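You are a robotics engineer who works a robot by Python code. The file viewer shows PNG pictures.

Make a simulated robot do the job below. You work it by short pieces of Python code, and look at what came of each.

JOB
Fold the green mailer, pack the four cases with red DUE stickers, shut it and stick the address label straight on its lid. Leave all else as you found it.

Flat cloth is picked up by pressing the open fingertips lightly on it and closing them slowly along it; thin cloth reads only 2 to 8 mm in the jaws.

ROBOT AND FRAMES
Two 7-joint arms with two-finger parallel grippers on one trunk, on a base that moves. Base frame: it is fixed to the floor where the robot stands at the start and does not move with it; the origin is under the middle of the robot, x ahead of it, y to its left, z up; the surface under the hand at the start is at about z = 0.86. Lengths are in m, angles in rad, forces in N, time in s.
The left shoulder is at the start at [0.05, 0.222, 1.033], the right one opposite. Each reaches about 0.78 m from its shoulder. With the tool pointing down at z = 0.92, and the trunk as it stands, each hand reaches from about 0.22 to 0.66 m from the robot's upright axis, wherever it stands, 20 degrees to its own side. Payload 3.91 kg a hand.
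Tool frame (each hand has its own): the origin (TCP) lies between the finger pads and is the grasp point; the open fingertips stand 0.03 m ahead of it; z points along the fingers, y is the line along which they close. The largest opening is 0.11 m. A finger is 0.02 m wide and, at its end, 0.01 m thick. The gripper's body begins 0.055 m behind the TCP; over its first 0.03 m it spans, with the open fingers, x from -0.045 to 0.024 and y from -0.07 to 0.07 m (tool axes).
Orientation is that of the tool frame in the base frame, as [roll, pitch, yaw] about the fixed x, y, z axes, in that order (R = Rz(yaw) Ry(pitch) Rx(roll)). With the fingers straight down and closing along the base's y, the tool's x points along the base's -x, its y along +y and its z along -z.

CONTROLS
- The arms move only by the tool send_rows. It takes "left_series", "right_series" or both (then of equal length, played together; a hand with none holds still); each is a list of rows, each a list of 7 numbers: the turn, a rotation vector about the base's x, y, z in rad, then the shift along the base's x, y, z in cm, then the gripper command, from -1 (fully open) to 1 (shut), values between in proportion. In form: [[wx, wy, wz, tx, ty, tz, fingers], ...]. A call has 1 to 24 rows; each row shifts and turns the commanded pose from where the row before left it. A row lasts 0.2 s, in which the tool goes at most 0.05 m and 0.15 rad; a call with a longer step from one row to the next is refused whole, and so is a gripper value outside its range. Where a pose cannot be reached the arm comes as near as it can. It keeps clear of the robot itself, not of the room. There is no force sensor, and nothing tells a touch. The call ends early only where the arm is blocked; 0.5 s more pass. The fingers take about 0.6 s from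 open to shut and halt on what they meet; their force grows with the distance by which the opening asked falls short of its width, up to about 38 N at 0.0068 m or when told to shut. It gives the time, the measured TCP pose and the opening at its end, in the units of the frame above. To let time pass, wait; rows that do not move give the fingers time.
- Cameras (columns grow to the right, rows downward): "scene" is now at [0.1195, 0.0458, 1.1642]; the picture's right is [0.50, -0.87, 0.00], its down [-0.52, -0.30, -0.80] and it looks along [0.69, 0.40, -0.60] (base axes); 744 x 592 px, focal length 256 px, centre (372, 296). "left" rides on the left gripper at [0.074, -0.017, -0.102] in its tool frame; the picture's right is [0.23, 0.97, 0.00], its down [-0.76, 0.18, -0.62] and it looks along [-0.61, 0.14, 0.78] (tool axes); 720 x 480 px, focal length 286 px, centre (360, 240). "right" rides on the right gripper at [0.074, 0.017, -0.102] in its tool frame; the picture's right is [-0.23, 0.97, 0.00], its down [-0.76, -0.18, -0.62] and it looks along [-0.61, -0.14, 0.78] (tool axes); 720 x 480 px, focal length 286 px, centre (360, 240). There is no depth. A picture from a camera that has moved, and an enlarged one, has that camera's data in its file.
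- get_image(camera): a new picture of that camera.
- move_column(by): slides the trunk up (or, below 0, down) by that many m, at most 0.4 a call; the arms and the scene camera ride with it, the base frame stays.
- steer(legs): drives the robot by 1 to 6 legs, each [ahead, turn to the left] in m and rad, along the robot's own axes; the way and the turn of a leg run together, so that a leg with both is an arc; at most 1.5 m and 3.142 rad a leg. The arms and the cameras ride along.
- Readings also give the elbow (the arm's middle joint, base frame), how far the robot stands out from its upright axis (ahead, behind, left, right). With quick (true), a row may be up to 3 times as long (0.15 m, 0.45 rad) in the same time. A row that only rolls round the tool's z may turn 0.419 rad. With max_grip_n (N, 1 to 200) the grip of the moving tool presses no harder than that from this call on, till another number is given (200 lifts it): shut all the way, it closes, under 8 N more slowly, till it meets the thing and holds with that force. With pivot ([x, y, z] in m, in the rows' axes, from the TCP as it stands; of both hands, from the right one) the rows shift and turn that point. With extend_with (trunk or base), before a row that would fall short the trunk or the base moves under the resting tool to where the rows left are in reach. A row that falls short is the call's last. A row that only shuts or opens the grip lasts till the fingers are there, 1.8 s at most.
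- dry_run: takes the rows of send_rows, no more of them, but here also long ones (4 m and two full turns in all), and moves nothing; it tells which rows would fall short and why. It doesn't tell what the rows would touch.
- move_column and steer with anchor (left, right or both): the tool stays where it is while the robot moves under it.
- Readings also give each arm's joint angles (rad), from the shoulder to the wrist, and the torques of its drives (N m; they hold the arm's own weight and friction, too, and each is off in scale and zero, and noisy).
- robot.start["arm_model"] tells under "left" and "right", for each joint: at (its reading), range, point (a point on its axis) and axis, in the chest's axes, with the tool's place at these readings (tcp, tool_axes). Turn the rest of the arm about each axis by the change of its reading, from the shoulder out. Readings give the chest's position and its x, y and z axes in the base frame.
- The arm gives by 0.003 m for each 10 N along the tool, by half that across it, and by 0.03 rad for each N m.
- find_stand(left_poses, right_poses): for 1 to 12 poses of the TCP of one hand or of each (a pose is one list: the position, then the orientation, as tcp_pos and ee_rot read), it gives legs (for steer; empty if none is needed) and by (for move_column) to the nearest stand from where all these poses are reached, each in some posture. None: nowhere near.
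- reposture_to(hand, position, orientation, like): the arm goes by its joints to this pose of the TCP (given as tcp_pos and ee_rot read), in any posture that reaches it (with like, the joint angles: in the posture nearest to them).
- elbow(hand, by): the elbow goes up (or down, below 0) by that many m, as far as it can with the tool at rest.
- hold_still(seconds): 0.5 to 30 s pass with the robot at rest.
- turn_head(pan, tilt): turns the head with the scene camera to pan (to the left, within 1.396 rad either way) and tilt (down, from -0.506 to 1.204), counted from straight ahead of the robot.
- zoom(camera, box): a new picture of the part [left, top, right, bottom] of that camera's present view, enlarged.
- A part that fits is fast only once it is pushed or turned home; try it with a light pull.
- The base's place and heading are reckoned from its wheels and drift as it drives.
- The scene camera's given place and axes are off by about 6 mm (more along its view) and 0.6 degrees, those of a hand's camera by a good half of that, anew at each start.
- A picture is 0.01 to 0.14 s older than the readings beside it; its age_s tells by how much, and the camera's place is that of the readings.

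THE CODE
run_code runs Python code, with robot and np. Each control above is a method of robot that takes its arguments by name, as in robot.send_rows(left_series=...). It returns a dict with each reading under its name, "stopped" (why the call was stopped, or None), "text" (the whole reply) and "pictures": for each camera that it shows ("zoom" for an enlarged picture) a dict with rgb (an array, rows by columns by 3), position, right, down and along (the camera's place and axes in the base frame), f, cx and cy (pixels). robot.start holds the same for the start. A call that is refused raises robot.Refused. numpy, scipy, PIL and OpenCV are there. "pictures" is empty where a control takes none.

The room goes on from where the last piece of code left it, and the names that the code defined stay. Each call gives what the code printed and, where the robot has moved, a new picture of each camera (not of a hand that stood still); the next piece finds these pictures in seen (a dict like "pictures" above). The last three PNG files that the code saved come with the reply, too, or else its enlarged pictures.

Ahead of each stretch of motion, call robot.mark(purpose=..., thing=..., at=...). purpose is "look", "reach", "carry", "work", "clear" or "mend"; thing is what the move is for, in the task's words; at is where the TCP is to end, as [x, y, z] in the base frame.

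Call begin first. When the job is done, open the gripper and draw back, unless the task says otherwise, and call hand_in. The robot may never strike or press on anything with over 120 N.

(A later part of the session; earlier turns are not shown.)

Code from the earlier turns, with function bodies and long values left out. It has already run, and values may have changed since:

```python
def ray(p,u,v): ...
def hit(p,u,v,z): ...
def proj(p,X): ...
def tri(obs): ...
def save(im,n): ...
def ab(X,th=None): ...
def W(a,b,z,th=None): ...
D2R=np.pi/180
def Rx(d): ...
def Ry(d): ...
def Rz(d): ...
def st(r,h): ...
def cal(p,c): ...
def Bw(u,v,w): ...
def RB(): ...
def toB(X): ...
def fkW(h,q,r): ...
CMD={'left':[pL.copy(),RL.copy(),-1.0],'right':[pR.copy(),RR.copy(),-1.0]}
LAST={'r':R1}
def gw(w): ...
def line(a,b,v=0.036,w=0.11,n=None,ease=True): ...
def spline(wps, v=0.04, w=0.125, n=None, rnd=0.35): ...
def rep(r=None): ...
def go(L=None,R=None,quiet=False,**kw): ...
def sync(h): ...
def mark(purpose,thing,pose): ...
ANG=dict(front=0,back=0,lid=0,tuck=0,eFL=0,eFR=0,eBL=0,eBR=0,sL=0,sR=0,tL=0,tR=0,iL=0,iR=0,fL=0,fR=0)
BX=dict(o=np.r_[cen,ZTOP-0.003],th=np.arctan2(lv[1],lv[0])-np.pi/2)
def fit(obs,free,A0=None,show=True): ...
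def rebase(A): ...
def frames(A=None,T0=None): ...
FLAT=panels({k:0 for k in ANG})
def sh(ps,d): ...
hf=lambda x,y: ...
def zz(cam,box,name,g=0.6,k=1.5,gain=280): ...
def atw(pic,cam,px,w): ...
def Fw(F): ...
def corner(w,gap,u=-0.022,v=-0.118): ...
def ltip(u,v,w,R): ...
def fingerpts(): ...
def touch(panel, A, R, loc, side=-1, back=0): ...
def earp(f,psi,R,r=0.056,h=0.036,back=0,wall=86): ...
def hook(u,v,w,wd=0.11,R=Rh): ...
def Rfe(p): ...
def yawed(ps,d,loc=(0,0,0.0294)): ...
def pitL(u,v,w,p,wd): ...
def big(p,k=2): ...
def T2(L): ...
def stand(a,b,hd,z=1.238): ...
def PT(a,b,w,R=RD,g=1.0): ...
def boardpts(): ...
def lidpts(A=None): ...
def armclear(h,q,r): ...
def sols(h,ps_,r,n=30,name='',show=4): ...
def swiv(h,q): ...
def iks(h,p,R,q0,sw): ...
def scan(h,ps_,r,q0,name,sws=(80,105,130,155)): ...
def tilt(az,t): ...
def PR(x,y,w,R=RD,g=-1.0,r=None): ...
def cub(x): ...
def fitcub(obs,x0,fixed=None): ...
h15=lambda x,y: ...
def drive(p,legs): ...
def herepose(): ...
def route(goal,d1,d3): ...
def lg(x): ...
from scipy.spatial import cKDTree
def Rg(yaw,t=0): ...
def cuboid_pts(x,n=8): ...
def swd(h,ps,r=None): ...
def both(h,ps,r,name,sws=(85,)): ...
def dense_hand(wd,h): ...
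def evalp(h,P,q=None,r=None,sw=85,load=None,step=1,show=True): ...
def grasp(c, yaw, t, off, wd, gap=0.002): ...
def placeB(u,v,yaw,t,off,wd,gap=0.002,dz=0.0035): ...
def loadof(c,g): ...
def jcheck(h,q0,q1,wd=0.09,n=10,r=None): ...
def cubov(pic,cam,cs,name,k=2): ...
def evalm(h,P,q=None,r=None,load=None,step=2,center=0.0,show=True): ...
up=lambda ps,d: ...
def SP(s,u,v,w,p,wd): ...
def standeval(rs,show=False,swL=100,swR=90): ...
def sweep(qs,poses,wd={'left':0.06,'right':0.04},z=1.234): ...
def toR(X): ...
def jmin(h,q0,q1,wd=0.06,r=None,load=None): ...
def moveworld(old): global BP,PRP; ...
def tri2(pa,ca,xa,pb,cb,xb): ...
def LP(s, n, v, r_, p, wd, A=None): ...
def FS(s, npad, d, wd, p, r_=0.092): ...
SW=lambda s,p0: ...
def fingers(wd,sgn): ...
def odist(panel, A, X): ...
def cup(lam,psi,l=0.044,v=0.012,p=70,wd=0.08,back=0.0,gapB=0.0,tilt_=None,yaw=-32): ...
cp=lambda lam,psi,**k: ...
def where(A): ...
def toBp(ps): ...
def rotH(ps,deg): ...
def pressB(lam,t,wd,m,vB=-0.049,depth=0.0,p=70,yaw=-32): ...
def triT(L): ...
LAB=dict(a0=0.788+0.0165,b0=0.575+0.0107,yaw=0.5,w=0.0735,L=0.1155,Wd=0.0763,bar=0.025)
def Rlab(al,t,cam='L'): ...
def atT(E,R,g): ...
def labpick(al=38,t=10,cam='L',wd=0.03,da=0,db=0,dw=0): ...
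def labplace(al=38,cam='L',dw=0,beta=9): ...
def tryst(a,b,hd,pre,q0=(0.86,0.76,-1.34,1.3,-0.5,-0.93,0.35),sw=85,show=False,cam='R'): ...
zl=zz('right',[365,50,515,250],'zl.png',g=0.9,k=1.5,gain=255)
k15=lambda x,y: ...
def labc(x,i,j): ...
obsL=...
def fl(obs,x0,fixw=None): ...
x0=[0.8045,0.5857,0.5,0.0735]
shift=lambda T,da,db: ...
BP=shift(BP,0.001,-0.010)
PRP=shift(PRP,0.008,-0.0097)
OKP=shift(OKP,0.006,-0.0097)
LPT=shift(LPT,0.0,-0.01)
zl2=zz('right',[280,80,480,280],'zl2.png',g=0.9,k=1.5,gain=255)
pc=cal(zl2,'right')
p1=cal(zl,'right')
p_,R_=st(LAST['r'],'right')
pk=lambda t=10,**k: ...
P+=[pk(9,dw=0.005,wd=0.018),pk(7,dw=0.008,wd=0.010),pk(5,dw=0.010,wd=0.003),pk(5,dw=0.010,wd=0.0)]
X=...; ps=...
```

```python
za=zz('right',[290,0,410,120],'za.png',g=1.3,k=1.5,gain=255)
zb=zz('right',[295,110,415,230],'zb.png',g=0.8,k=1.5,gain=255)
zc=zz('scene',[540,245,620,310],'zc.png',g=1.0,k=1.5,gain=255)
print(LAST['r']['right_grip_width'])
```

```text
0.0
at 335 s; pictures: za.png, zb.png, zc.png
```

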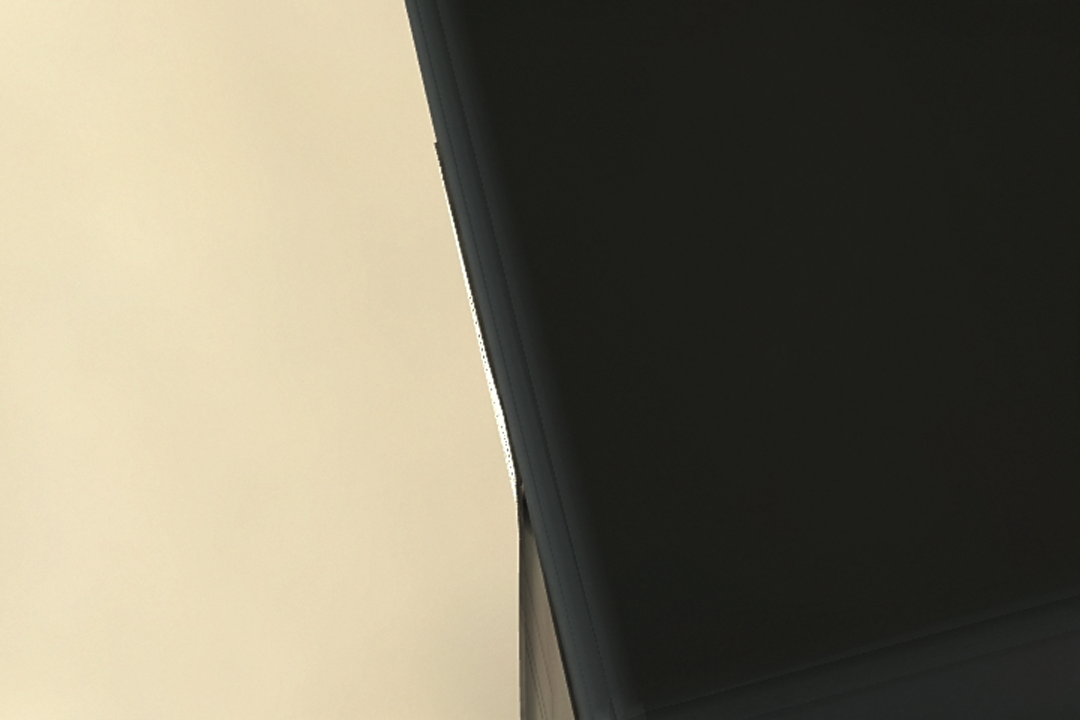

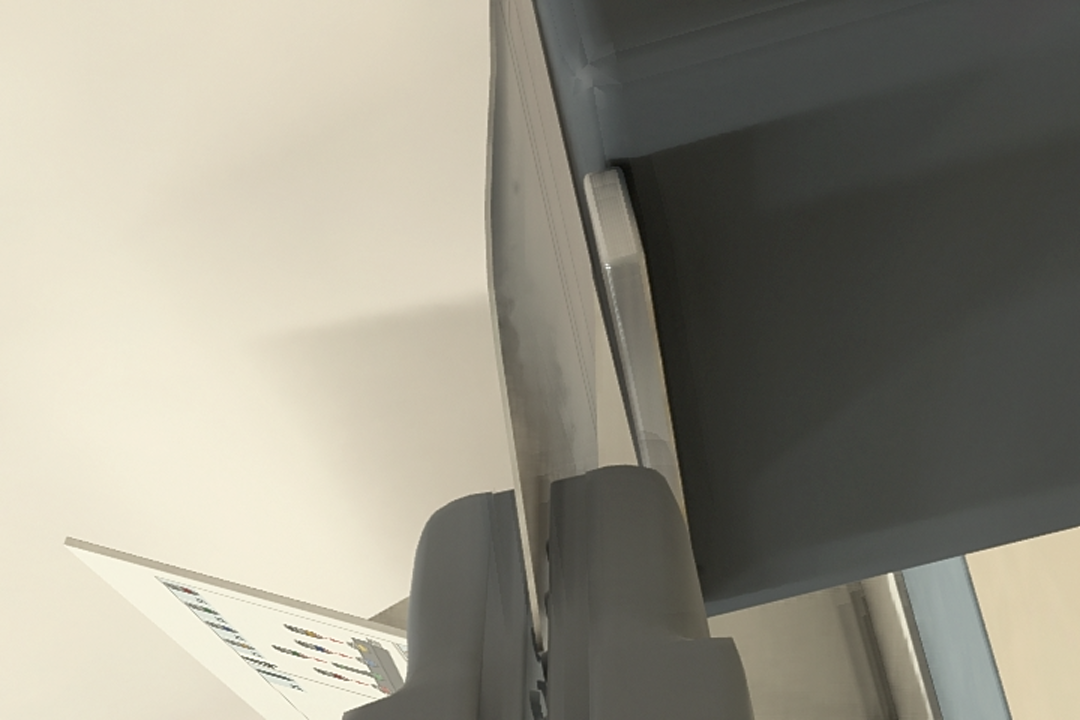

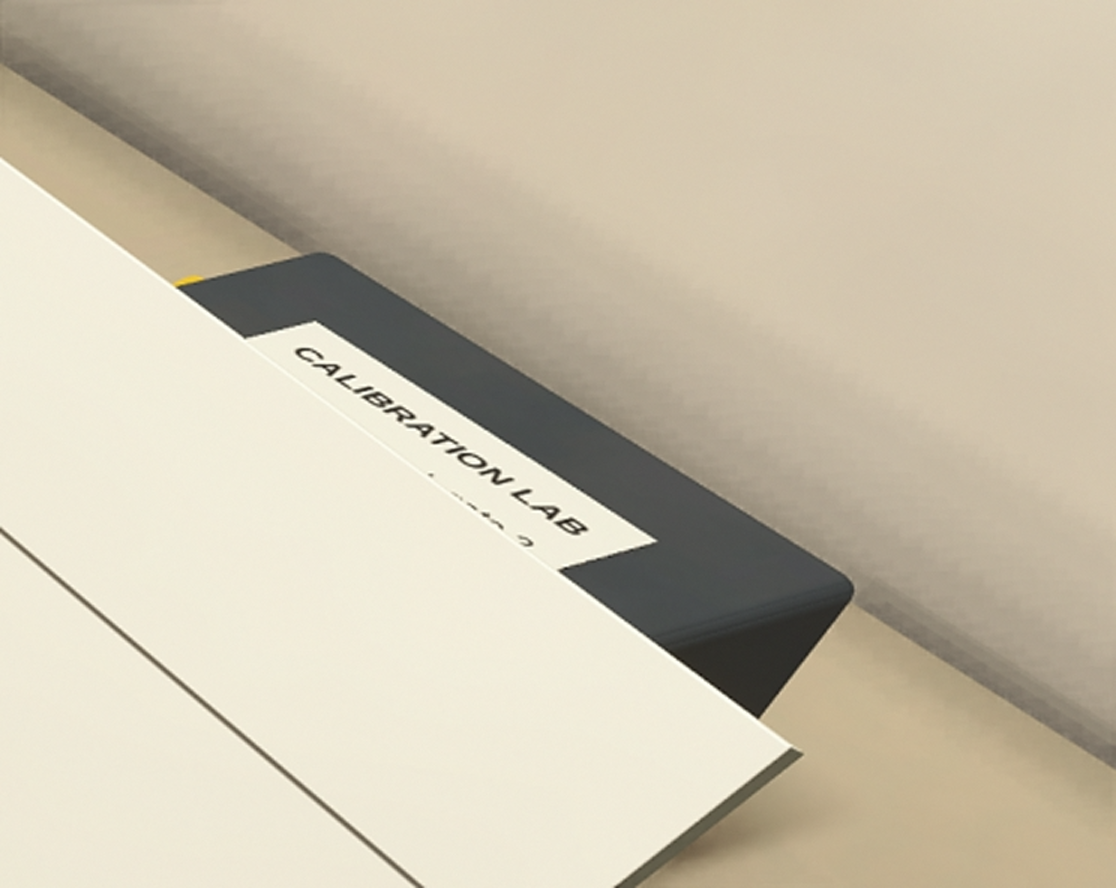

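```python
def peelp(f,v,beta=0,t=5,db=0):
    return atT([LAB['a0']+0.0125+f,LAB['b0']+0.022+db,LAB['w']+v],Ry(beta)@Rlab(38,t,'R'),1.0)
print(np.round(Ry(10)@[1,0,0],3))
for beta in(0,8,15):
    P=spline([CMD['right'],peelp(0.006,0.03,beta*0.6),peelp(0.016,0.06,beta)],v=0.012)
    evalm('right',P,step=2)
```

```text
[ 0.985  0.    -0.174]
 0 [0.804 0.578 0.096] [ 0.83  0.76 -1.21  1.19 -0.58 -0.94  0.38] sw 82 m 1.06 e 0.000 | hand brd 0.056 lid 0.274 | arm 0.057 0.107
 2 [0.811 0.578 0.118] [ 0.85  0.8  -1.2   1.24 -0.53 -0.94  0.33] sw 81 m 1.07 e 0.000 | hand brd 0.076 lid 0.280 | arm 0.062 0.116
 4 [0.818 0.578 0.137] [ 0.88  0.83 -1.19  1.28 -0.49 -0.93  0.28] sw 81 m 1.07 e 0.000 | hand brd 0.072 lid 0.285 | arm 0.060 0.125
n 5 min marg 1.06 maxerr 0.000 hand brd 0.056 lid 0.274 arm brd 0.057 lid 0.107
 0 [0.804 0.578 0.095] [ 0.83  0.77 -1.21  1.21 -0.55 -0.94  0.37] sw 81 m 1.07 e 0.000 | hand brd 0.056 lid 0.275 | arm 0.060 0.107
 2 [0.809 0.578 0.114] [ 0.85  0.82 -1.18  1.27 -0.43 -0.92  0.3 ] sw 81 m 1.09 e 0.000 | hand brd 0.073 lid 0.281 | arm 0.060 0.119
 4 [0.816 0.578 0.133] [ 0.89  0.85 -1.17  1.31 -0.34 -0.91  0.24] sw 80 m 1.10 e 0.000 | hand brd 0.067 lid 0.287 | arm 0.055 0.129
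 5 [0.818 0.578 0.14 ] [ 0.9   0.86 -1.16  1.32 -0.3  -0.9   0.21] sw 80 m 1.11 e 0.000 | hand brd 0.065 lid 0.290 | arm 0.054 0.133
n 6 min marg 1.07 maxerr 0.000 hand brd 0.056 lid 0.275 arm brd 0.054 lid 0.107
 0 [0.804 0.578 0.095] [ 0.83  0.78 -1.2   1.22 -0.52 -0.93  0.36] sw 81 m 1.08 e 0.000 | hand brd 0.057 lid 0.275 | arm 0.063 0.109
 2 [0.81  0.578 0.115] [ 0.86  0.83 -1.17  1.29 -0.33 -0.9   0.26] sw 80 m 1.11 e 0.000 | hand brd 0.070 lid 0.284 | arm 0.057 0.123
 4 [0.816 0.578 0.135] [ 0.91  0.87 -1.15  1.33 -0.19 -0.88  0.19] sw 80 m 1.13 e 0.000 | hand brd 0.064 lid 0.293 | arm 0.052 0.136
 5 [0.819 0.578 0.143] [ 0.92  0.89 -1.14  1.35 -0.13 -0.88  0.16] sw 80 m 1.13 e 0.000 | hand brd 0.061 lid 0.297 | arm 0.050 0.141
n 6 min marg 1.08 maxerr 0.000 hand brd 0.057 lid 0.275 arm brd 0.050 lid 0.109
at 335 s; pictures: none, as the robot has not moved
```

```python
P=spline([CMD['right'],peelp(0.006,0.03,5),peelp(0.016,0.06,8)],v=0.011)
mark('work','address label',P[-1])
go(None,P)
za=zz('right',[230,0,470,240],'za.png',g=0.9,k=1.5,gain=255)
zc=zz('scene',[530,225,650,320],'zc.png',g=1.0,k=1.5,gain=255)
```

```text
l B [-0.3664  0.5505  0.2297] err mm [0.1 0.3 0.2] rot [ 0.002 -0.001 -0.   ] w 0.0205 q [ 2.    1.   -1.87  2.31  1.53 -1.39  1.29] tq [7.31, -2.3, 8.71, -1.33, -0.2, 0.16, 0.01]
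r B [0.3214 0.5364 0.1398] err mm [ 0.7 -0.8 -0.2] rot [ 0.002 -0.    -0.001] w 0.0 q [ 0.89  0.87 -1.15  1.32 -0.31 -0.9   0.22] tq [12.81, 4.43, 5.32, 2.46, -0.69, -0.1, -0.07]
at 337 s; pictures: scene, right, za.png, zc.png
```

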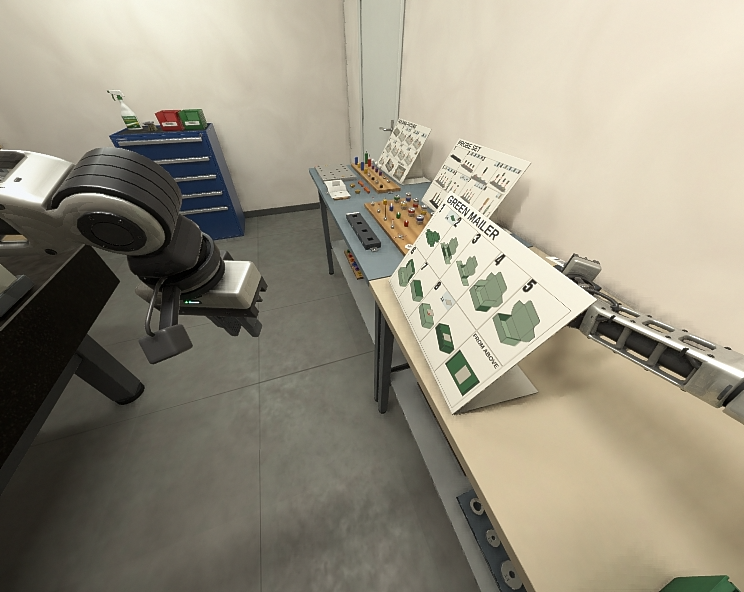

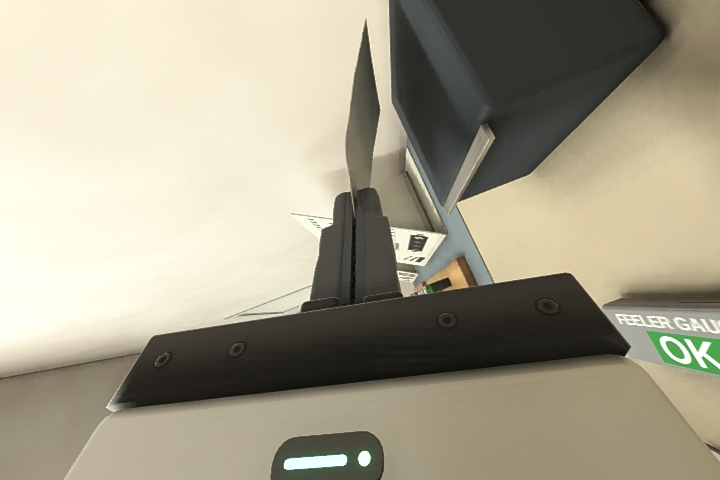

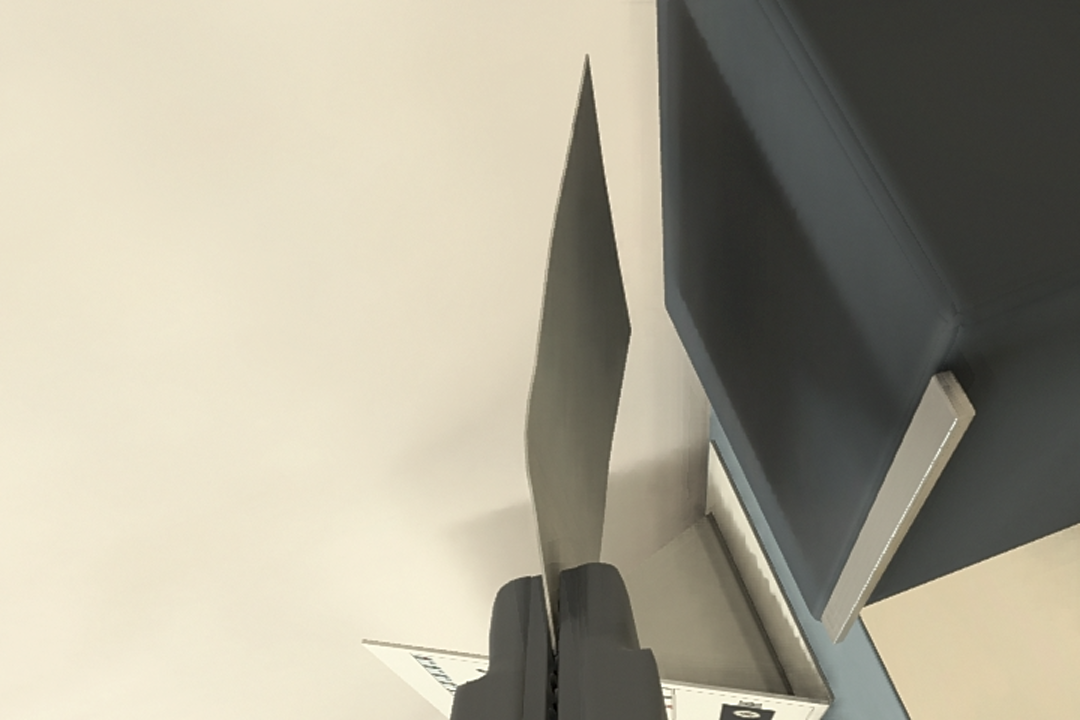

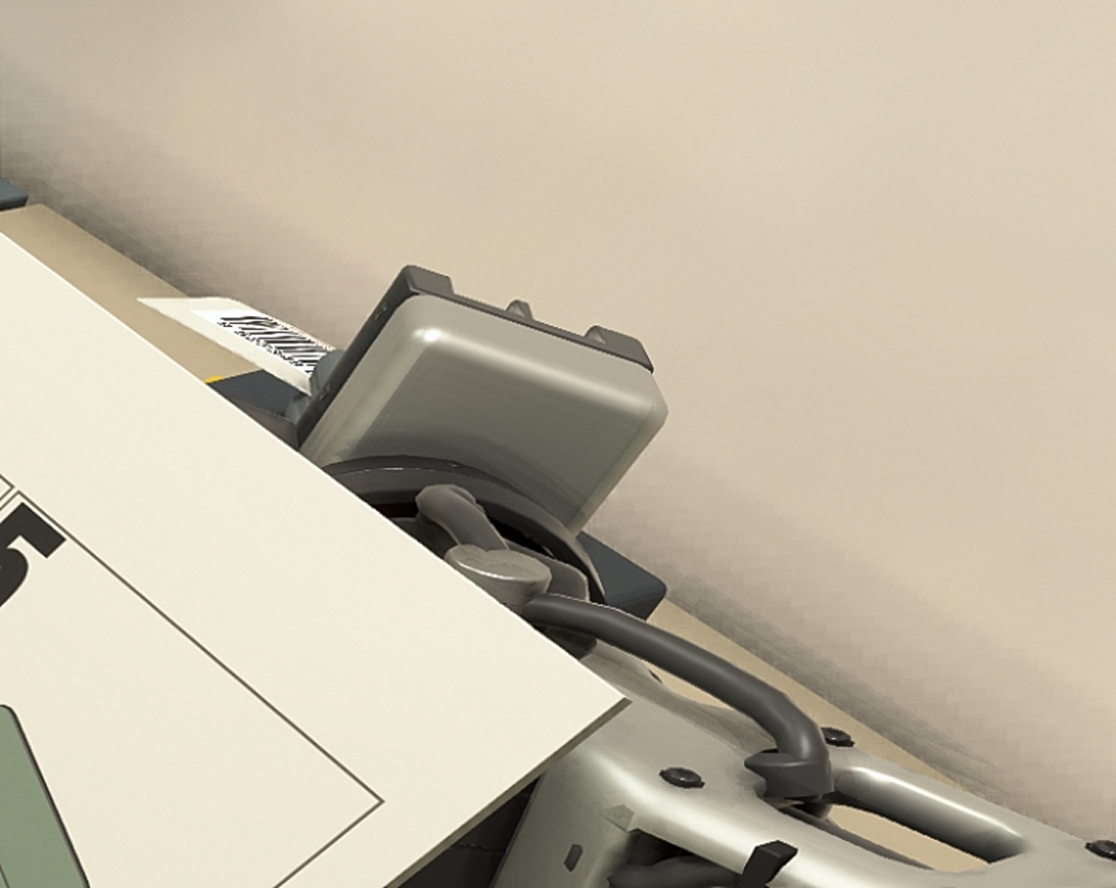

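```python
pc=cal(za,'right')
def atb(pc,px,b):
    o=ab(pc['position']); d=ab(pc['position']+ray(pc,*k15(*px)))-o; return o+d*(b-o[1])/d[1]-[0,0,.86]
edge=[(553,640),(541,560),(527,455),(526,428),(535,370),(542,305),(555,215),(587,55)]
E=np.array([atb(pc,px,0.574) for px in edge]); print(np.round(E,4)); print(np.round(np.degrees(np.arctan2(np.diff(E[:,2]),np.diff(E[:,0]))),1),np.round(np.cumsum(np.linalg.norm(np.diff(E,axis=0),axis=1)),4))
print('far left',np.round(atb(pc,(631,329),0.574+0.0755),4))
print('front left',np.round(atb(cal(zc,'scene'),(138,299),0.574+0.0755),4))
print('tip',np.round(ab(CMD['right'][0]+CMD['right'][1]@[0,0,0.0294])-[0,0,.86],4))
print('prn corner',np.round(ab(hit(cal(zc,'scene'),*k15(667,588),0.86+0.072))-[0,0,.86],4))
```

```text
[[0.8315 0.574  0.1377]
 [0.8447 0.574  0.135 ]
 [0.8631 0.574  0.131 ]
 [0.8678 0.574  0.1295]
 [0.8774 0.574  0.1245]
 [0.8889 0.574  0.1191]
 [0.9052 0.574  0.1109]
 [0.9357 0.574  0.0936]]
[-11.6 -12.5 -17.4 -27.4 -25.  -26.9 -29.6] [0.0135 0.0323 0.0373 0.0481 0.0607 0.079  0.1141]
far left [0.9346 0.6495 0.0902]
front left [0.8258 0.6495 0.1356]
tip [0.8407 0.596  0.1345]
prn corner [0.9534 0.5545 0.072 ]
at 337 s; pictures: none, as the robot has not moved
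```

```python
g0=st(LAST['r'],'right')
Ef=np.r_[[[0.8275,0.574,0.1385]],E]
LW=np.array([W(e[0],0.574+s*0.0755,0.86+e[2]-0.003*s) for e in Ef for s in(0,0.33,0.67,1)])
LL=(LW-g0[0])@g0[1]
NB=cKDTree(np.array([W(a,b,0.86+w) for a in(0.85,0.87,0.9) for b in np.arange(-0.7,-0.145,0.01) for w in np.arange(0,0.26,0.02)]))
r=LAST['r']; p1=herepose()
trav=atT([0.775,0.43,0.19],Rz(10)@Ry(5)@Rlab(38,5,'R'),1.0)
P=spline([CMD['right'],atT([0.825,0.52,0.155],Ry(7)@Rlab(38,5,'R'),1.0),trav],v=0.028)
qt=evalm('right',P,load=LL,step=1)
print('prn',[round(PRP.query(LL@ps[1].T+ps[0])[0].min(),3) for ps in P],[round((LL@ps[1].T+ps[0])[:,2].min()-0.86,3) for ps in P])
ql=np.array(r['left_joint angles'])
for legs in([[-0.22,-67.7*D2R+2*D2R]],[[-0.25,-67.7*D2R+2*D2R]],[[-0.22,-67.7*D2R+10*D2R]]):
    path=drive(p1,legs); print(legs,'end',np.round(path[-1],3)); o=[]
    for a_,b_,t_ in path:
        rs=stand(a_,b_,t_/D2R,1.23); pp,R,_=fkW('right',qt,rs); X=np.r_[dense_hand(0,'right'),LL]@R.T+pp
        pl,Rl,_=fkW('left',ql,rs); XL=dense_hand(0.02,'left')@Rl.T+pl
        o.append((NB.query(X)[0].min(),BP.query(X)[0].min(),LPT.query(X)[0].min(),*armclear('right',qt,rs),BP.query(XL)[0].min(),armclear('left',ql,rs)[0]))
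    print(np.round(np.min(o,0),3))
```

```text
0 [0.814 0.559 0.145] [ 0.86  0.93 -1.14  1.43 -0.3  -0.94  0.21] sw 81 m 1.07 e 0.000 | hand brd 0.060 lid 0.273 | arm 0.053 0.135
 1 [0.81  0.537 0.151] [ 0.83  1.   -1.14  1.54 -0.29 -0.98  0.23] sw 84 m 0.98 e 0.000 | hand brd 0.054 lid 0.253 | arm 0.049 0.139
 2 [0.804 0.513 0.158] [ 0.79  1.09 -1.14  1.65 -0.29 -1.02  0.25] sw 86 m 0.86 e 0.000 | hand brd 0.047 lid 0.232 | arm 0.044 0.142
 3 [0.796 0.489 0.165] [ 0.75  1.18 -1.14  1.77 -0.3  -1.03  0.28] sw 89 m 0.74 e 0.000 | hand brd 0.047 lid 0.209 | arm 0.042 0.144
 4 [0.785 0.467 0.173] [ 0.71  1.28 -1.14  1.88 -0.33 -1.03  0.32] sw 93 m 0.63 e 0.000 | hand brd 0.061 lid 0.188 | arm 0.049 0.146
 5 [0.774 0.445 0.181] [ 0.68  1.38 -1.15  1.99 -0.36 -1.02  0.37] sw 97 m 0.53 e 0.000 | hand brd 0.074 lid 0.170 | arm 0.062 0.145
 6 [0.764 0.425 0.188] [ 0.65  1.47 -1.16  2.07 -0.4  -1.01  0.43] sw 102 m 0.44 e 0.000 | hand brd 0.078 lid 0.157 | arm 0.078 0.143
 7 [0.756 0.408 0.195] [ 0.62  1.54 -1.17  2.14 -0.44 -1.    0.48] sw 106 m 0.38 e 0.000 | hand brd 0.081 lid 0.147 | arm 0.094 0.139
n 8 min marg 0.38 maxerr 0.000 hand brd 0.047 lid 0.147 arm brd 0.042 lid 0.135
prn [np.float64(0.024), np.float64(0.03), np.float64(0.037), np.float64(0.046), np.float64(0.055), np.float64(0.068), np.float64(0.082), np.float64(0.095)] [np.float64(0.096), np.float64(0.103), np.float64(0.11), np.float64(0.118), np.float64(0.127), np.float64(0.136), np.float64(0.144), np.float64(0.151)]
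[[-0.22, -1.1466813185602744]] end [0.003 0.023 0.04 ]
[0.027 0.111 0.064 0.129 0.093 0.176 0.28 ]
[[-0.25, -1.1466813185602744]] end [-0.02   0.007  0.04 ]
[0.032 0.111 0.063 0.13  0.093 0.192 0.297]
[[-0.22, -1.007054978400728]] end [0.01  0.01  0.179]
[0.029 0.107 0.063 0.125 0.093 0.192 0.297]
at 337 s; pictures: none, as the robot has not moved
```

```python
P=spline([CMD['right'],atT([0.832,0.515,0.155],Ry(7)@Rlab(38,5,'R'),1.0),trav],v=0.03)
qt=evalm('right',P,load=LL,show=False)
mark('carry','address label',labplace(38,'R'))
go(None,P,quiet=True)
sT=robot.get_image(camera='right')['pictures']['right']
dark=sT['rgb'][60:150,350:372].mean(); print('label brightness',dark)
save(sT['rgb'],'rt.png'); rep()
```

```text
n 8 min marg 0.38 maxerr 0.000 hand brd 0.052 lid 0.147 arm brd 0.048 lid 0.135
label brightness 169.56228956228955
l B [-0.3664  0.5505  0.2297] err mm [0.1 0.3 0.2] rot [0. 0. 0.] w 0.0205 q [ 2.    1.   -1.87  2.31  1.53 -1.39  1.29] tq [7.41, -2.56, 8.64, -1.22, -0.22, 0.15, 0.03]
r B [0.251  0.3685 0.1935] err mm [ 0.2 -1.9 -0.9] rot [ 0.    -0.001  0.004] w 0.0 q [ 0.62  1.55 -1.18  2.14 -0.45 -0.99  0.5 ] tq [6.64, 6.73, 5.43, 1.23, -0.66, -0.41, -0.17]
at 339 s; pictures: scene, right, rt.png
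```

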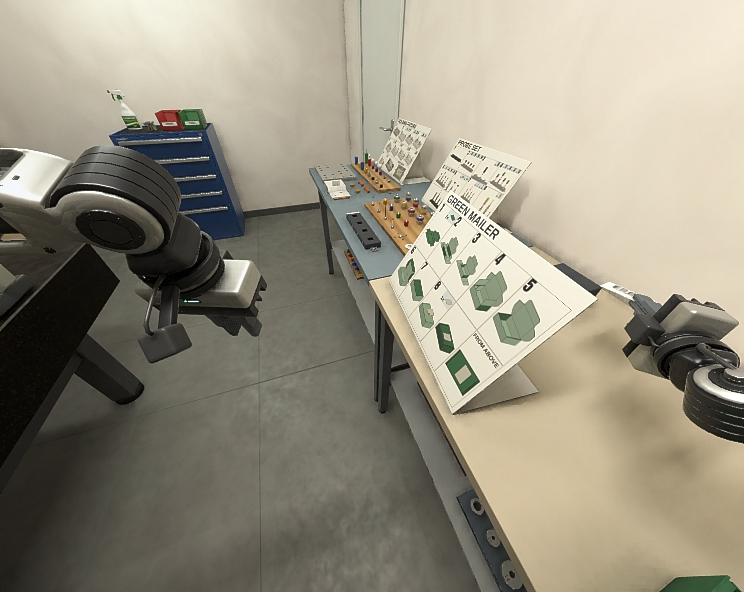

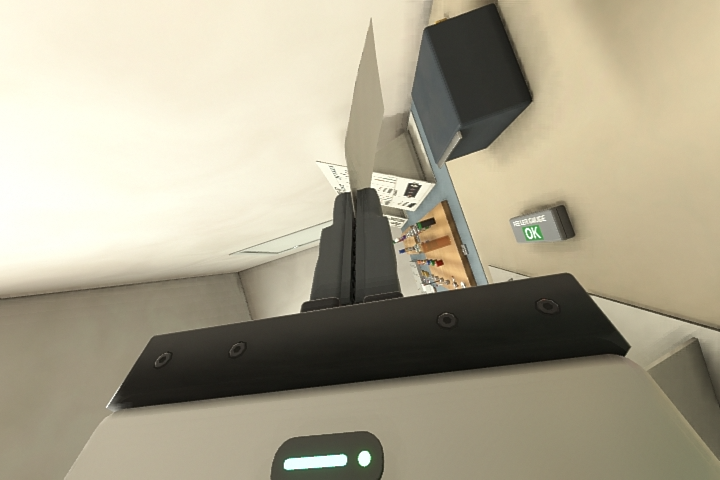

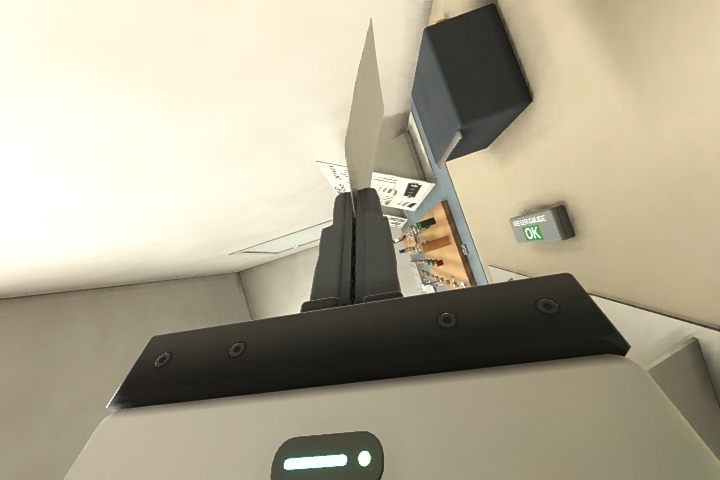

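```python
r=LAST['r']; qt=np.array(r['right_joint angles']); ql=np.array(r['left_joint angles'])
for L_,he in[(-0.22,2),(-0.24,2),(-0.22,10),(-0.24,-5)]:
    e=drive(p1,[[L_,(he*D2R-p1[2])]])[-1]; rs=stand(e[0],e[1],e[2]/D2R,1.23); print('==',L_,he,np.round(e,3))
    pp,R,_=fkW('right',qt,rs); print('start',np.round(toB(pp),3))
    P=spline([[pp,R,1.0],sh(labplace(38,'R',dw=0.07,beta=3),[0,-0.05,0]),labplace(38,'R',dw=0.03,beta=5),labplace(38,'R')])
    q=evalm('right',P,qt,rs,load=None,step=4)
    pl,Rl,_=fkW('left',ql,rs); print('left start',np.round(toB(pl),3),np.round(RB().T@Rl,2).tolist())
    Rp=Rg(-25,15)
    PL=spline([[pl,Rl,0.6],ltip(0.035,-0.02,0.13,Rp),ltip(0.035,-0.02,0.077,Rp),ltip(-0.045,-0.02,0.077,Rp)])
    evalm('left',PL,ql,rs,step=4)
```

```text
== -0.22 2 [0.003 0.024 0.035]
start [-0.061 -0.425  0.193]
 0 [ 0.478 -0.373  0.191] [ 0.61  1.54 -1.19  2.17 -0.52 -0.96  0.51] sw 106 m 0.35 e 0.000 | hand brd 0.721 lid 0.210 | arm 0.722 0.251
 4 [ 0.469 -0.234  0.178] [ 0.59  1.37 -1.23  2.23 -0.8  -0.77  0.49] sw 99 m 0.29 e 0.000 | hand brd 0.621 lid 0.120 | arm 0.668 0.207
 8 [ 0.461 -0.085  0.163] [ 0.64  1.07 -1.26  2.11 -1.04 -0.43  0.48] sw 84 m 0.40 e 0.000 | hand brd 0.470 lid 0.039 | arm 0.591 0.135
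11 [ 0.458 -0.029  0.097] [ 0.63  0.85 -1.36  1.96 -0.96 -0.47  0.38] sw 76 m 0.55 e 0.000 | hand brd 0.413 lid 0.006 | arm 0.533 0.090
n 12 min marg 0.29 maxerr 0.000 hand brd 0.413 lid 0.006 arm brd 0.533 lid 0.090
left start [-0.147  0.212  0.23 ] [[-0.97, 0.01, 0.26], [0.01, 1.0, -0.0], [-0.26, -0.0, -0.97]]
 0 [0.382 0.212 0.223] [ 1.97  0.91 -1.87  2.24  1.52 -1.35  1.28] sw 101 m 0.28 e 0.000 | hand brd 0.213 lid 0.140 | arm 0.288 0.301
 4 [0.469 0.108 0.19 ] [ 1.81  0.48 -1.85  1.79  1.51 -1.23  1.08] sw 105 m 0.71 e 0.000 | hand brd 0.243 lid 0.084 | arm 0.249 0.243
 8 [0.55  0.012 0.13 ] [ 1.61  0.08 -1.84  1.17  1.54 -1.13  0.7 ] sw 104 m 0.48 e 0.000 | hand brd 0.312 lid 0.023 | arm 0.245 0.183
11 [0.47  0.008 0.106] [ 1.63  0.16 -1.92  1.55  1.41 -1.09  1.03] sw 106 m 0.56 e 0.000 | hand brd 0.327 lid 0.002 | arm 0.241 0.159
n 12 min marg 0.28 maxerr 0.000 hand brd 0.211 lid 0.002 arm brd 0.240 lid 0.159
== -0.24 2 [-0.013  0.013  0.035]
start [-0.077 -0.435  0.193]
 0 [ 0.463 -0.383  0.191] [ 0.62  1.53 -1.19  2.17 -0.51 -0.96  0.5 ] sw 105 m 0.35 e 0.000 | hand brd 0.734 lid 0.222 | arm 0.736 0.265
 4 [ 0.462 -0.24   0.179] [ 0.61  1.34 -1.22  2.21 -0.77 -0.77  0.46] sw 97 m 0.30 e 0.000 | hand brd 0.628 lid 0.129 | arm 0.676 0.215
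 8 [ 0.46  -0.087  0.163] [ 0.67  1.02 -1.26  2.07 -0.97 -0.42  0.42] sw 81 m 0.44 e 0.000 | hand brd 0.472 lid 0.041 | arm 0.592 0.136
11 [ 0.458 -0.029  0.097] [ 0.66  0.79 -1.36  1.9  -0.92 -0.45  0.35] sw 74 m 0.61 e 0.000 | hand brd 0.413 lid 0.006 | arm 0.533 0.090
n 12 min marg 0.30 maxerr 0.000 hand brd 0.413 lid 0.006 arm brd 0.533 lid 0.090
left start [-0.163  0.202  0.23 ] [[-0.97, 0.01, 0.26], [0.01, 1.0, -0.0], [-0.26, -0.0, -0.97]]
 0 [0.368 0.202 0.223] [ 1.97  0.91 -1.87  2.23  1.52 -1.35  1.27] sw 101 m 0.28 e 0.000 | hand brd 0.229 lid 0.141 | arm 0.304 0.303
 4 [0.462 0.104 0.19 ] [ 1.81  0.49 -1.85  1.76  1.52 -1.23  1.05] sw 105 m 0.71 e 0.000 | hand brd 0.249 lid 0.084 | arm 0.261 0.244
 8 [0.55  0.012 0.13 ] [ 1.6   0.08 -1.84  1.1   1.56 -1.13  0.62] sw 103 m 0.48 e 0.000 | hand brd 0.312 lid 0.024 | arm 0.258 0.183
11 [0.47  0.008 0.106] [ 1.63  0.18 -1.91  1.51  1.42 -1.08  0.97] sw 106 m 0.58 e 0.000 | hand brd 0.327 lid 0.002 | arm 0.255 0.159
n 12 min marg 0.28 maxerr 0.000 hand brd 0.225 lid 0.002 arm brd 0.253 lid 0.159
== -0.22 10 [0.01  0.01  0.175]
start [ 0.003 -0.371  0.193]
 0 [ 0.532 -0.317  0.191] [ 0.61  1.54 -1.2   2.17 -0.53 -0.97  0.52] sw 106 m 0.34 e 0.000 | hand brd 0.674 lid 0.164 | arm 0.681 0.206
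 4 [ 0.493 -0.187  0.176] [ 0.56  1.41 -1.25  2.26 -0.87 -0.81  0.54] sw 102 m 0.25 e 0.000 | hand brd 0.576 lid 0.082 | arm 0.637 0.172
 8 [ 0.459 -0.055  0.146] [ 0.57  1.1  -1.32  2.18 -1.03 -0.62  0.44] sw 86 m 0.33 e 0.000 | hand brd 0.440 lid 0.018 | arm 0.562 0.114
10 [ 0.458 -0.029  0.097] [ 0.55  0.97 -1.36  2.06 -1.   -0.62  0.41] sw 81 m 0.45 e 0.000 | hand brd 0.413 lid 0.006 | arm 0.533 0.090
n 11 min marg 0.25 maxerr 0.000 hand brd 0.413 lid 0.006 arm brd 0.533 lid 0.090
left start [-0.172  0.248  0.23 ] [[-0.96, -0.13, 0.26], [-0.12, 0.99, 0.03], [-0.26, -0.0, -0.97]]
 0 [0.357 0.246 0.224] [ 1.97  0.9  -1.87  2.25  1.52 -1.36  1.28] sw 101 m 0.27 e 0.000 | hand brd 0.209 lid 0.166 | arm 0.299 0.317
 4 [0.444 0.141 0.195] [ 1.83  0.46 -1.84  1.85  1.51 -1.24  1.12] sw 105 m 0.67 e 0.000 | hand brd 0.222 lid 0.088 | arm 0.266 0.251
 8 [0.54  0.024 0.16 ] [ 1.65 -0.02 -1.8   1.15  1.58 -1.19  0.65] sw 103 m 0.38 e 0.000 | hand brd 0.303 lid 0.054 | arm 0.264 0.214
12 [0.47  0.008 0.106] [ 1.62  0.03 -1.9   1.46  1.44 -1.09  0.93] sw 105 m 0.43 e 0.000 | hand brd 0.327 lid 0.002 | arm 0.261 0.159
n 13 min marg 0.27 maxerr 0.000 hand brd 0.208 lid 0.002 arm brd 0.257 lid 0.159
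== -0.24 -5 [-0.018  0.026 -0.087]
start [-0.139 -0.474  0.193]
 0 [ 0.407 -0.426  0.191] [ 0.62  1.53 -1.19  2.16 -0.5  -0.96  0.49] sw 105 m 0.35 e 0.000 | hand brd 0.772 lid 0.270 | arm 0.766 0.308
 4 [ 0.427 -0.296  0.181] [ 0.62  1.35 -1.21  2.2  -0.71 -0.78  0.44] sw 96 m 0.31 e 0.000 | hand brd 0.677 lid 0.179 | arm 0.711 0.258
 8 [ 0.449 -0.15   0.17 ] [ 0.7   1.04 -1.26  2.08 -0.84 -0.46  0.35] sw 82 m 0.44 e 0.000 | hand brd 0.538 lid 0.082 | arm 0.633 0.180
12 [ 0.458 -0.034  0.122] [ 0.71  0.71 -1.33  1.85 -0.94 -0.33  0.33] sw 71 m 0.66 e 0.000 | hand brd 0.419 lid 0.020 | arm 0.540 0.098
13 [ 0.458 -0.029  0.097] [ 0.71  0.68 -1.36  1.8  -0.91 -0.32  0.33] sw 71 m 0.71 e 0.000 | hand brd 0.413 lid 0.006 | arm 0.533 0.090
n 14 min marg 0.31 maxerr 0.000 hand brd 0.413 lid 0.006 arm brd 0.533 lid 0.090
left start [-0.147  0.168  0.23 ] [[-0.96, 0.14, 0.26], [0.13, 0.99, -0.04], [-0.26, -0.0, -0.97]]
 0 [0.386 0.17  0.223] [ 1.96  0.92 -1.88  2.22  1.52 -1.35  1.26] sw 101 m 0.29 e 0.000 | hand brd 0.235 lid 0.127 | arm 0.288 0.292
 4 [0.485 0.075 0.184] [ 1.79  0.51 -1.87  1.7   1.51 -1.22  1.01] sw 105 m 0.70 e 0.000 | hand brd 0.269 lid 0.078 | arm 0.245 0.237
 8 [0.53  0.011 0.106] [ 1.6   0.24 -1.89  1.31  1.49 -1.09  0.81] sw 105 m 0.65 e 0.000 | hand brd 0.314 lid 0.002 | arm 0.236 0.160
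10 [0.47  0.008 0.106] [ 1.64  0.3  -1.93  1.59  1.4  -1.09  1.06] sw 106 m 0.63 e 0.000 | hand brd 0.327 lid 0.002 | arm 0.237 0.159
n 11 min marg 0.29 maxerr 0.000 hand brd 0.235 lid 0.002 arm brd 0.236 lid 0.159
at 339 s; pictures: none, as the robot has not moved
```

```python
mark('carry','address label',labplace(38,'R'))
r=robot.steer(legs=[[-0.24,float(5*D2R-p1[2])]]); LAST['r']=r; sync('left'); sync('right'); print(r['stopped']); print(herepose(),herepose()[2]/D2R); rep(r); print(r['chest position'])
sQ=robot.get_image(camera='scene')['pictures']['scene']
print(np.round(proj(cal(sQ,'scene'),np.array([Bw(u,v,0.077) for u in(-0.08,0.08) for v in(-0.125,0.125)]))))
```

```text
None
[-0.0031  0.0127  0.1094] 6.2670439320134
l B [-0.1661  0.2262  0.2304] err mm [0. 0. 0.] rot [0. 0. 0.] w 0.0205 q [ 2.    1.   -1.87  2.31  1.53 -1.39  1.29] tq [6.93, -2.19, 8.64, -1.58, -0.22, 0.17, 0.01]
r B [-0.0327 -0.4028  0.1934] err mm [0. 0. 0.] rot [0. 0. 0.] w 0.0 q [ 0.62  1.55 -1.18  2.13 -0.45 -0.99  0.49] tq [5.75, 7.56, 5.09, 1.44, -0.78, -0.34, -0.07]
[-0.0036, 0.0106, 1.231]
[[463. 358.]
 [336. 346.]
 [453. 302.]
 [350. 294.]]
at 342 s; pictures: scene, right, left
```

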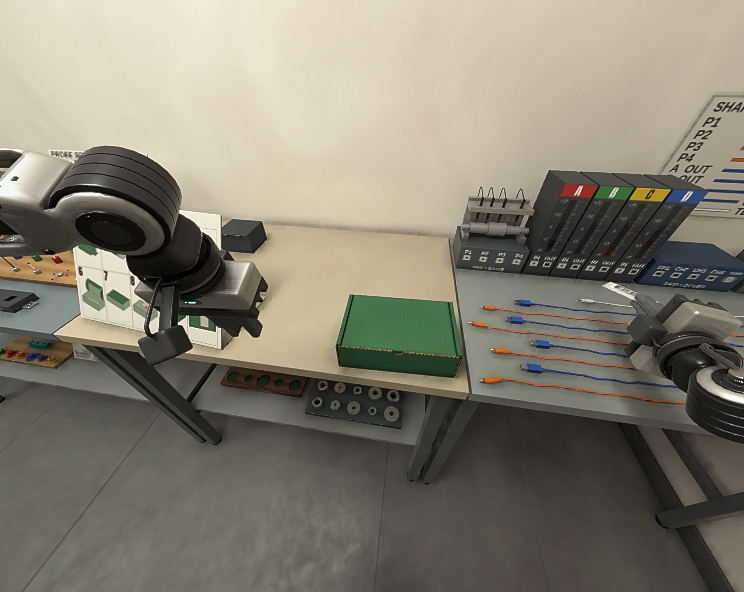

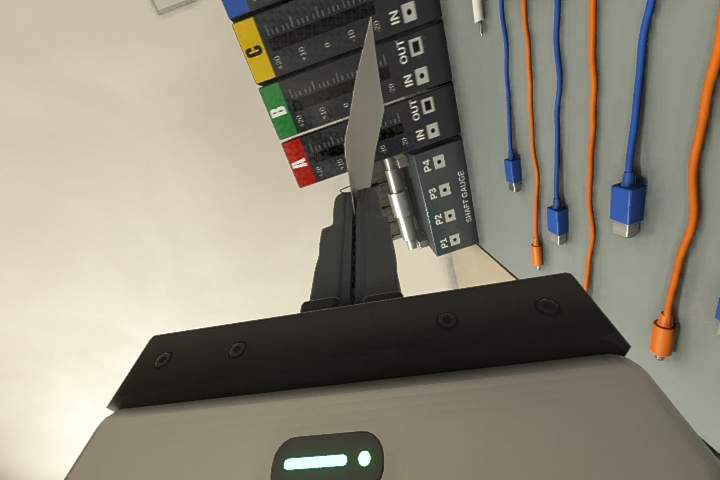

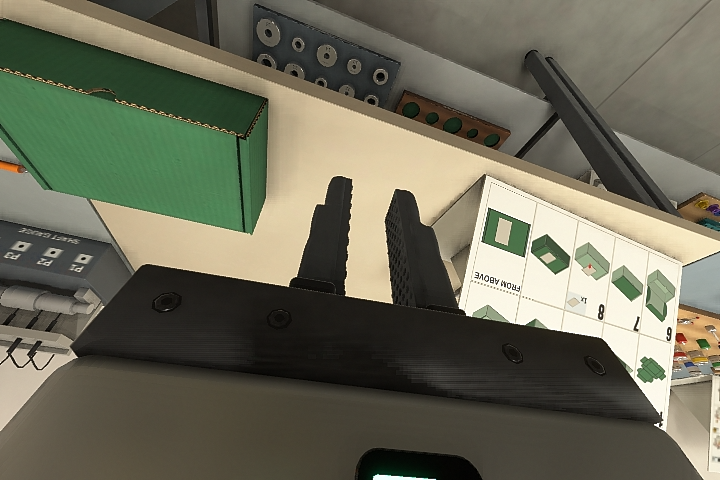

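```python
lQ=seen['left']; rQ=seen['right']
zs1=zz('scene',[325,275,475,395],'zs1.png',g=0.7,k=1.5,gain=270)
zs2=zz('scene',[590,260,680,330],'zs2.png',g=1.0,k=1.5,gain=255)
zl1=zz('left',[0,0,330,250],'zl1.png',g=0.8,k=1.5,gain=260)
print(ANG,BX)
```

```text
{'front': np.float64(88.46621717502084), 'back': np.float64(88.85859538021745), 'lid': 91.5, 'tuck': 88, 'eFL': 90, 'eFR': 90, 'eBL': 90, 'eBR': 90, 'sL': 90, 'sR': 90, 'tL': 90, 'tR': 90, 'iL': 90, 'iR': 90, 'fL': np.float64(101.81262185244017), 'fR': np.float64(101.27938819520992)} {'o': array([0.5005, 0.1482, 0.8602]), 'th': np.float64(0.2792242250204039)}
at 342 s; pictures: zs1.png, zs2.png, zl1.png
```

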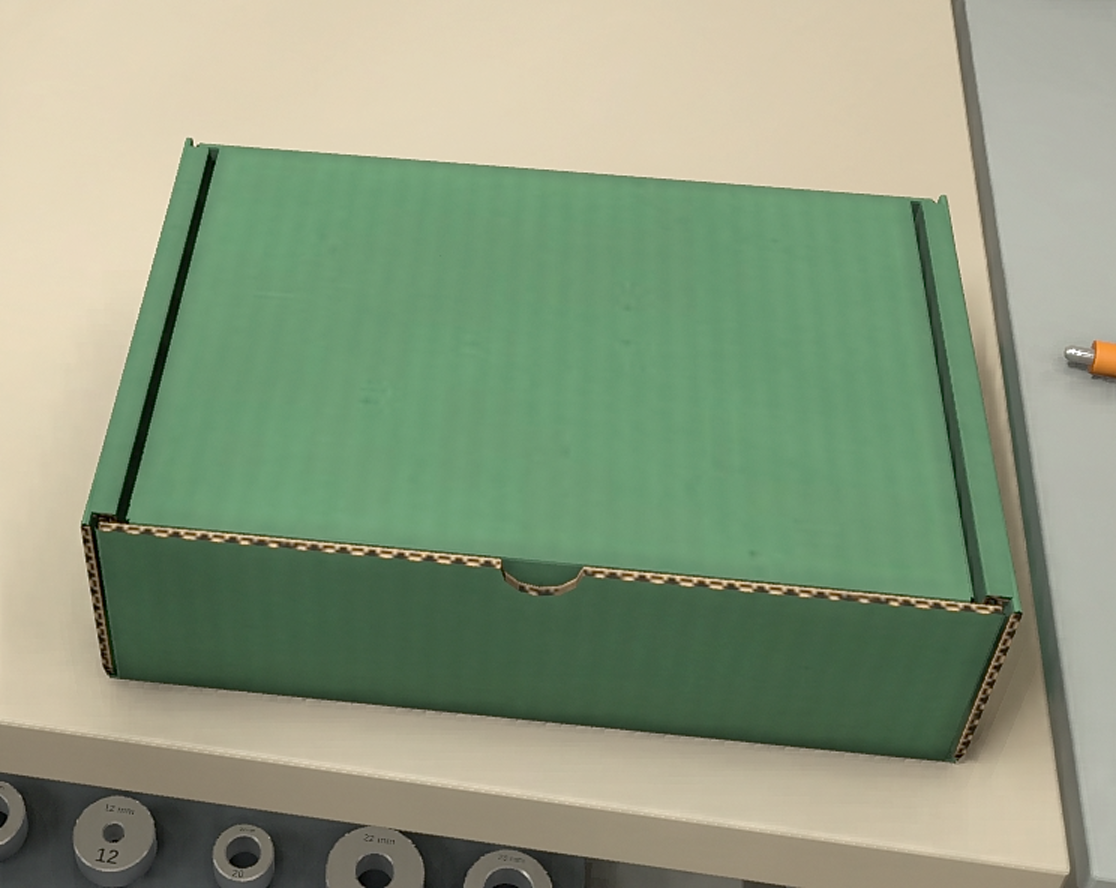

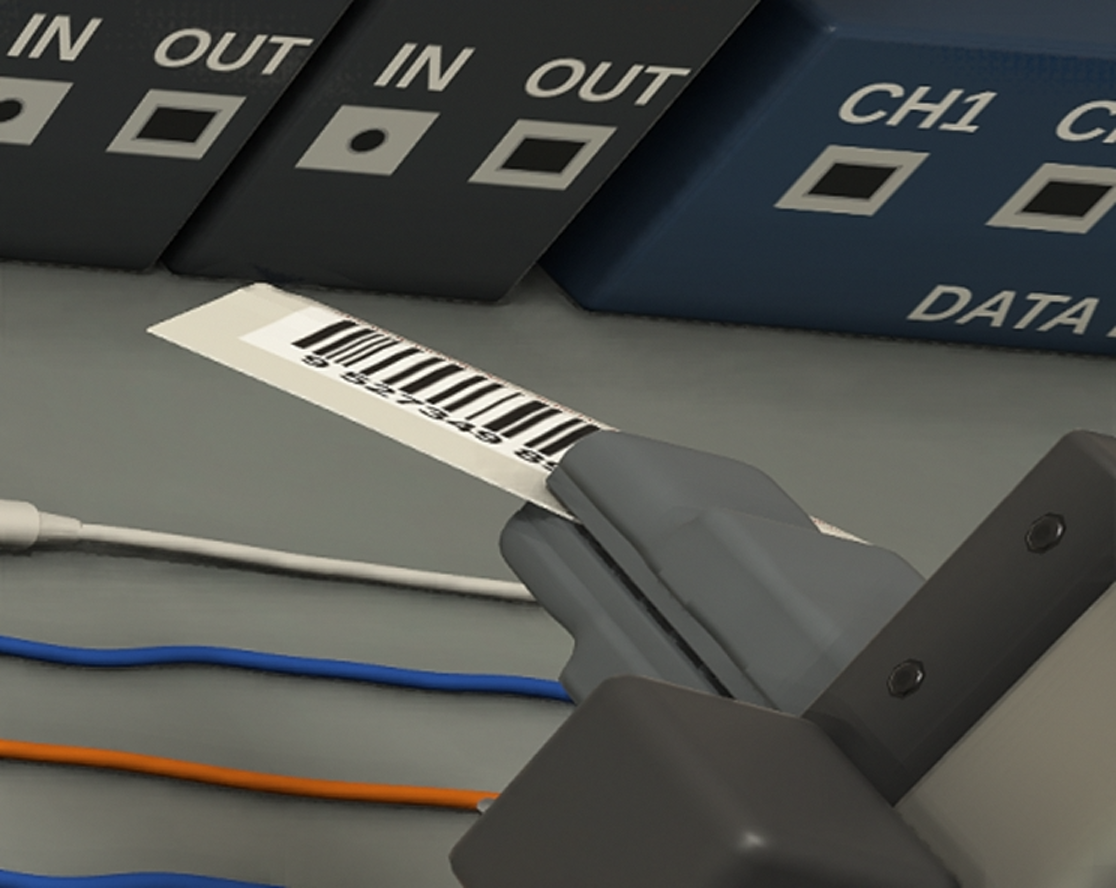

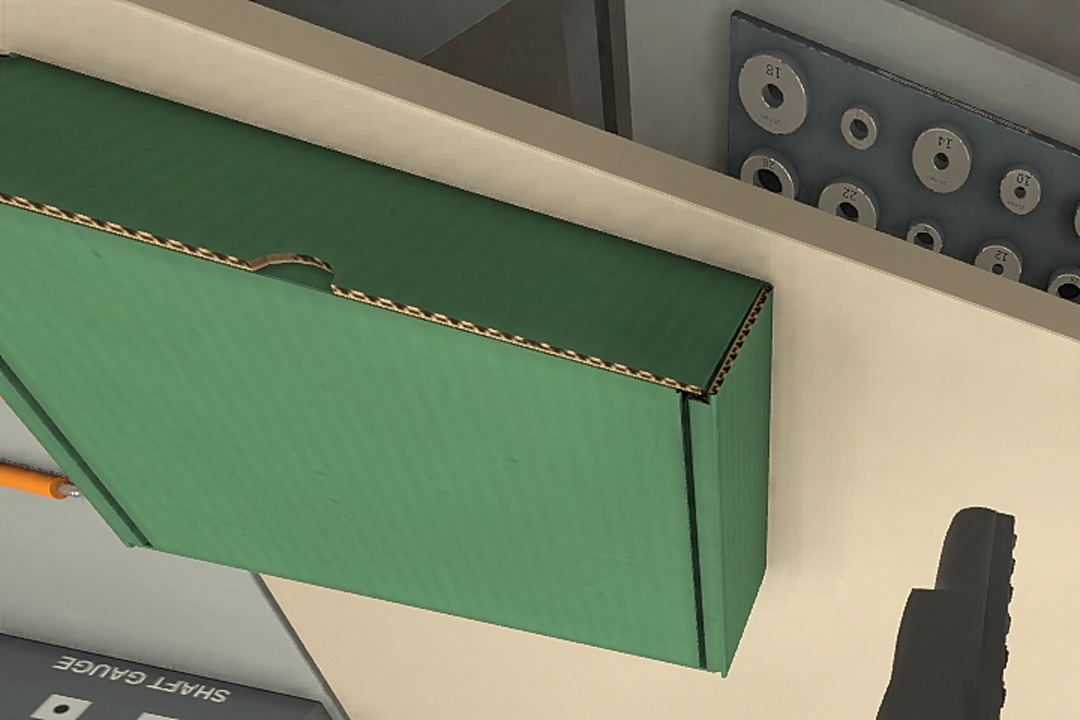

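```python
K=lambda L:[(n,loc,k15(*px)) for n,loc,px in L]
oS=K([('sL',(-0.08,0.1965,0),(82,522)),('sL',(0.08,0.1965,0),(189,139)),('sR',(-0.08,-0.1965,0),(1021,612)),('sR',(0.08,-0.1965,0),(945,197)),('sL',(-0.08,0.1235,0),(107,677)),('sR',(-0.08,-0.1235,0),(961,763))])
oL=K([('sL',(-0.08,0.1965,0),(716,395)),('sL',(0.08,0.1965,0),(726,678)),('sR',(0.08,-0.1965,0),(130,546)),('sL',(-0.08,0.1235,0),(772,287)),('sR',(-0.08,-0.1235,0),(3,53))])
A1=fit([(zs1,'scene',oS)],['du','dv','yaw']); A2=fit([(zl1,'left',oL)],['du','dv','yaw']); A=fit([(zs1,'scene',oS),(zl1,'left',oL)],['du','dv','yaw'])
old=dict(o=BX['o'].copy(),th=BX['th']); rebase(A); LPT=cKDTree(lidpts())
BP=shift(BP,-0.001,0.010); moveworld(old)
for nm,a_,b_ in[('lid FL',(128,521),(680,392)),('lid RL',(218,150),(699,665)),('lid RR',(911,201),(152,547)),('notchL',(502,562),(333,288)),('notchR',(584,570),(252,268))]:
    Xx,e=tri([(cal(zs1,'scene'),*k15(*a_)),(cal(zl1,'left'),*k15(*b_))]); print(nm,np.round(toB(Xx),4),e)
for nm,px in[('lid FL',(128,521)),('lid RL',(218,150)),('lid RR',(911,201)),('lid FR',(973,597))]: print(nm,np.round(atw(zs1,'scene',k15(*px),0.077),4))
Fr=frames(); print(FLAT['lid'][:,:2].min(0),FLAT['lid'][:,:2].max(0))
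lo,hi=FLAT['lid'][:,:2].min(0),FLAT['lid'][:,:2].max(0)
for x in(lo[0],hi[0]): print(np.round((Fr['lid']@[x,0,0,1])[:3],4),np.round((Fr['lid']@[x,0,0.003,1])[:3],4))
```

```text
{'du': 2.3, 'dv': 0.1, 'yaw': -0.1} res mm [0.4 0.7 0.1 0.8 0.8 0.5]
{'du': 3.9, 'dv': 2.6, 'yaw': 0.2} res mm [0.4 0.6 1.5 0.9 0.4]
{'du': 3.6, 'dv': 1.4, 'yaw': 0.1} res mm [0.6 1.9 1.9 1.3 1.9 2.4 1.2 1.5 3.4 1.  1.8]
lid FL [-0.075   0.1131  0.0703] [array([ 0. , -1.3]), array([ 0.1, -1.1])]
lid RL [0.078  0.113  0.0724] [array([-0.1, -0.3]), array([-0. , -0.2])]
lid RR [ 0.0797 -0.1156  0.0716] [array([-0.1, -0.8]), array([-0.1, -0.6])]
notchL [-0.078   0.0098  0.0707] [array([ 0. , -0.3]), array([-0. , -0.3])]
notchR [-0.0779 -0.0122  0.071 ] [array([ 0. , -1.3]), array([-0.1, -1.2])]
lid FL [-0.0806  0.1115  0.077 ]
lid RL [0.0726 0.1119 0.077 ]
lid RR [ 0.0731 -0.1139  0.077 ]
lid FR [-0.0802 -0.1132  0.077 ]
[ 0.1525 -0.112 ] [0.3065 0.112 ]
[0.08  0.    0.077] [0.08  0.    0.074]
[-0.074  0.     0.076] [-0.074  0.     0.073]
at 342 s; pictures: none, as the robot has not moved
```

```python
p_,R_=st(LAST['r'],'right')
def inplane(pc,px,p_,R_):
    o=R_.T@(pc['position']-p_); d=R_.T@ray(pc,*k15(*px)); return o+d*(0-o[1])/d[1]
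R0=Rlab(38,0,'R'); toL=lambda x: R0@(x-[0,0,0.0294])
pc=cal(zs2,'scene')
Q=[toL(inplane(pc,px,p_,R_)) for px in[(147,330),(582,524),(257,283)]]; print(np.round(Q,4))
d=Q[0]-Q[1]; print('front edge yaw',np.degrees(np.arctan2(-d[0],d[1]))); d=Q[2]-Q[0]; print('left edge yaw',np.degrees(np.arctan2(d[1],d[0])))
zr=zz('right',[300,0,440,140],'zr.png',g=1.0,k=1.5,gain=255)
```

```text
[[-0.0093  0.0531  0.    ]
 [-0.0078 -0.0013  0.    ]
 [ 0.0301  0.0531  0.    ]]
front edge yaw 1.6477833413502212
left edge yaw 0.08967160806960142
at 342 s; pictures: zr.png
```

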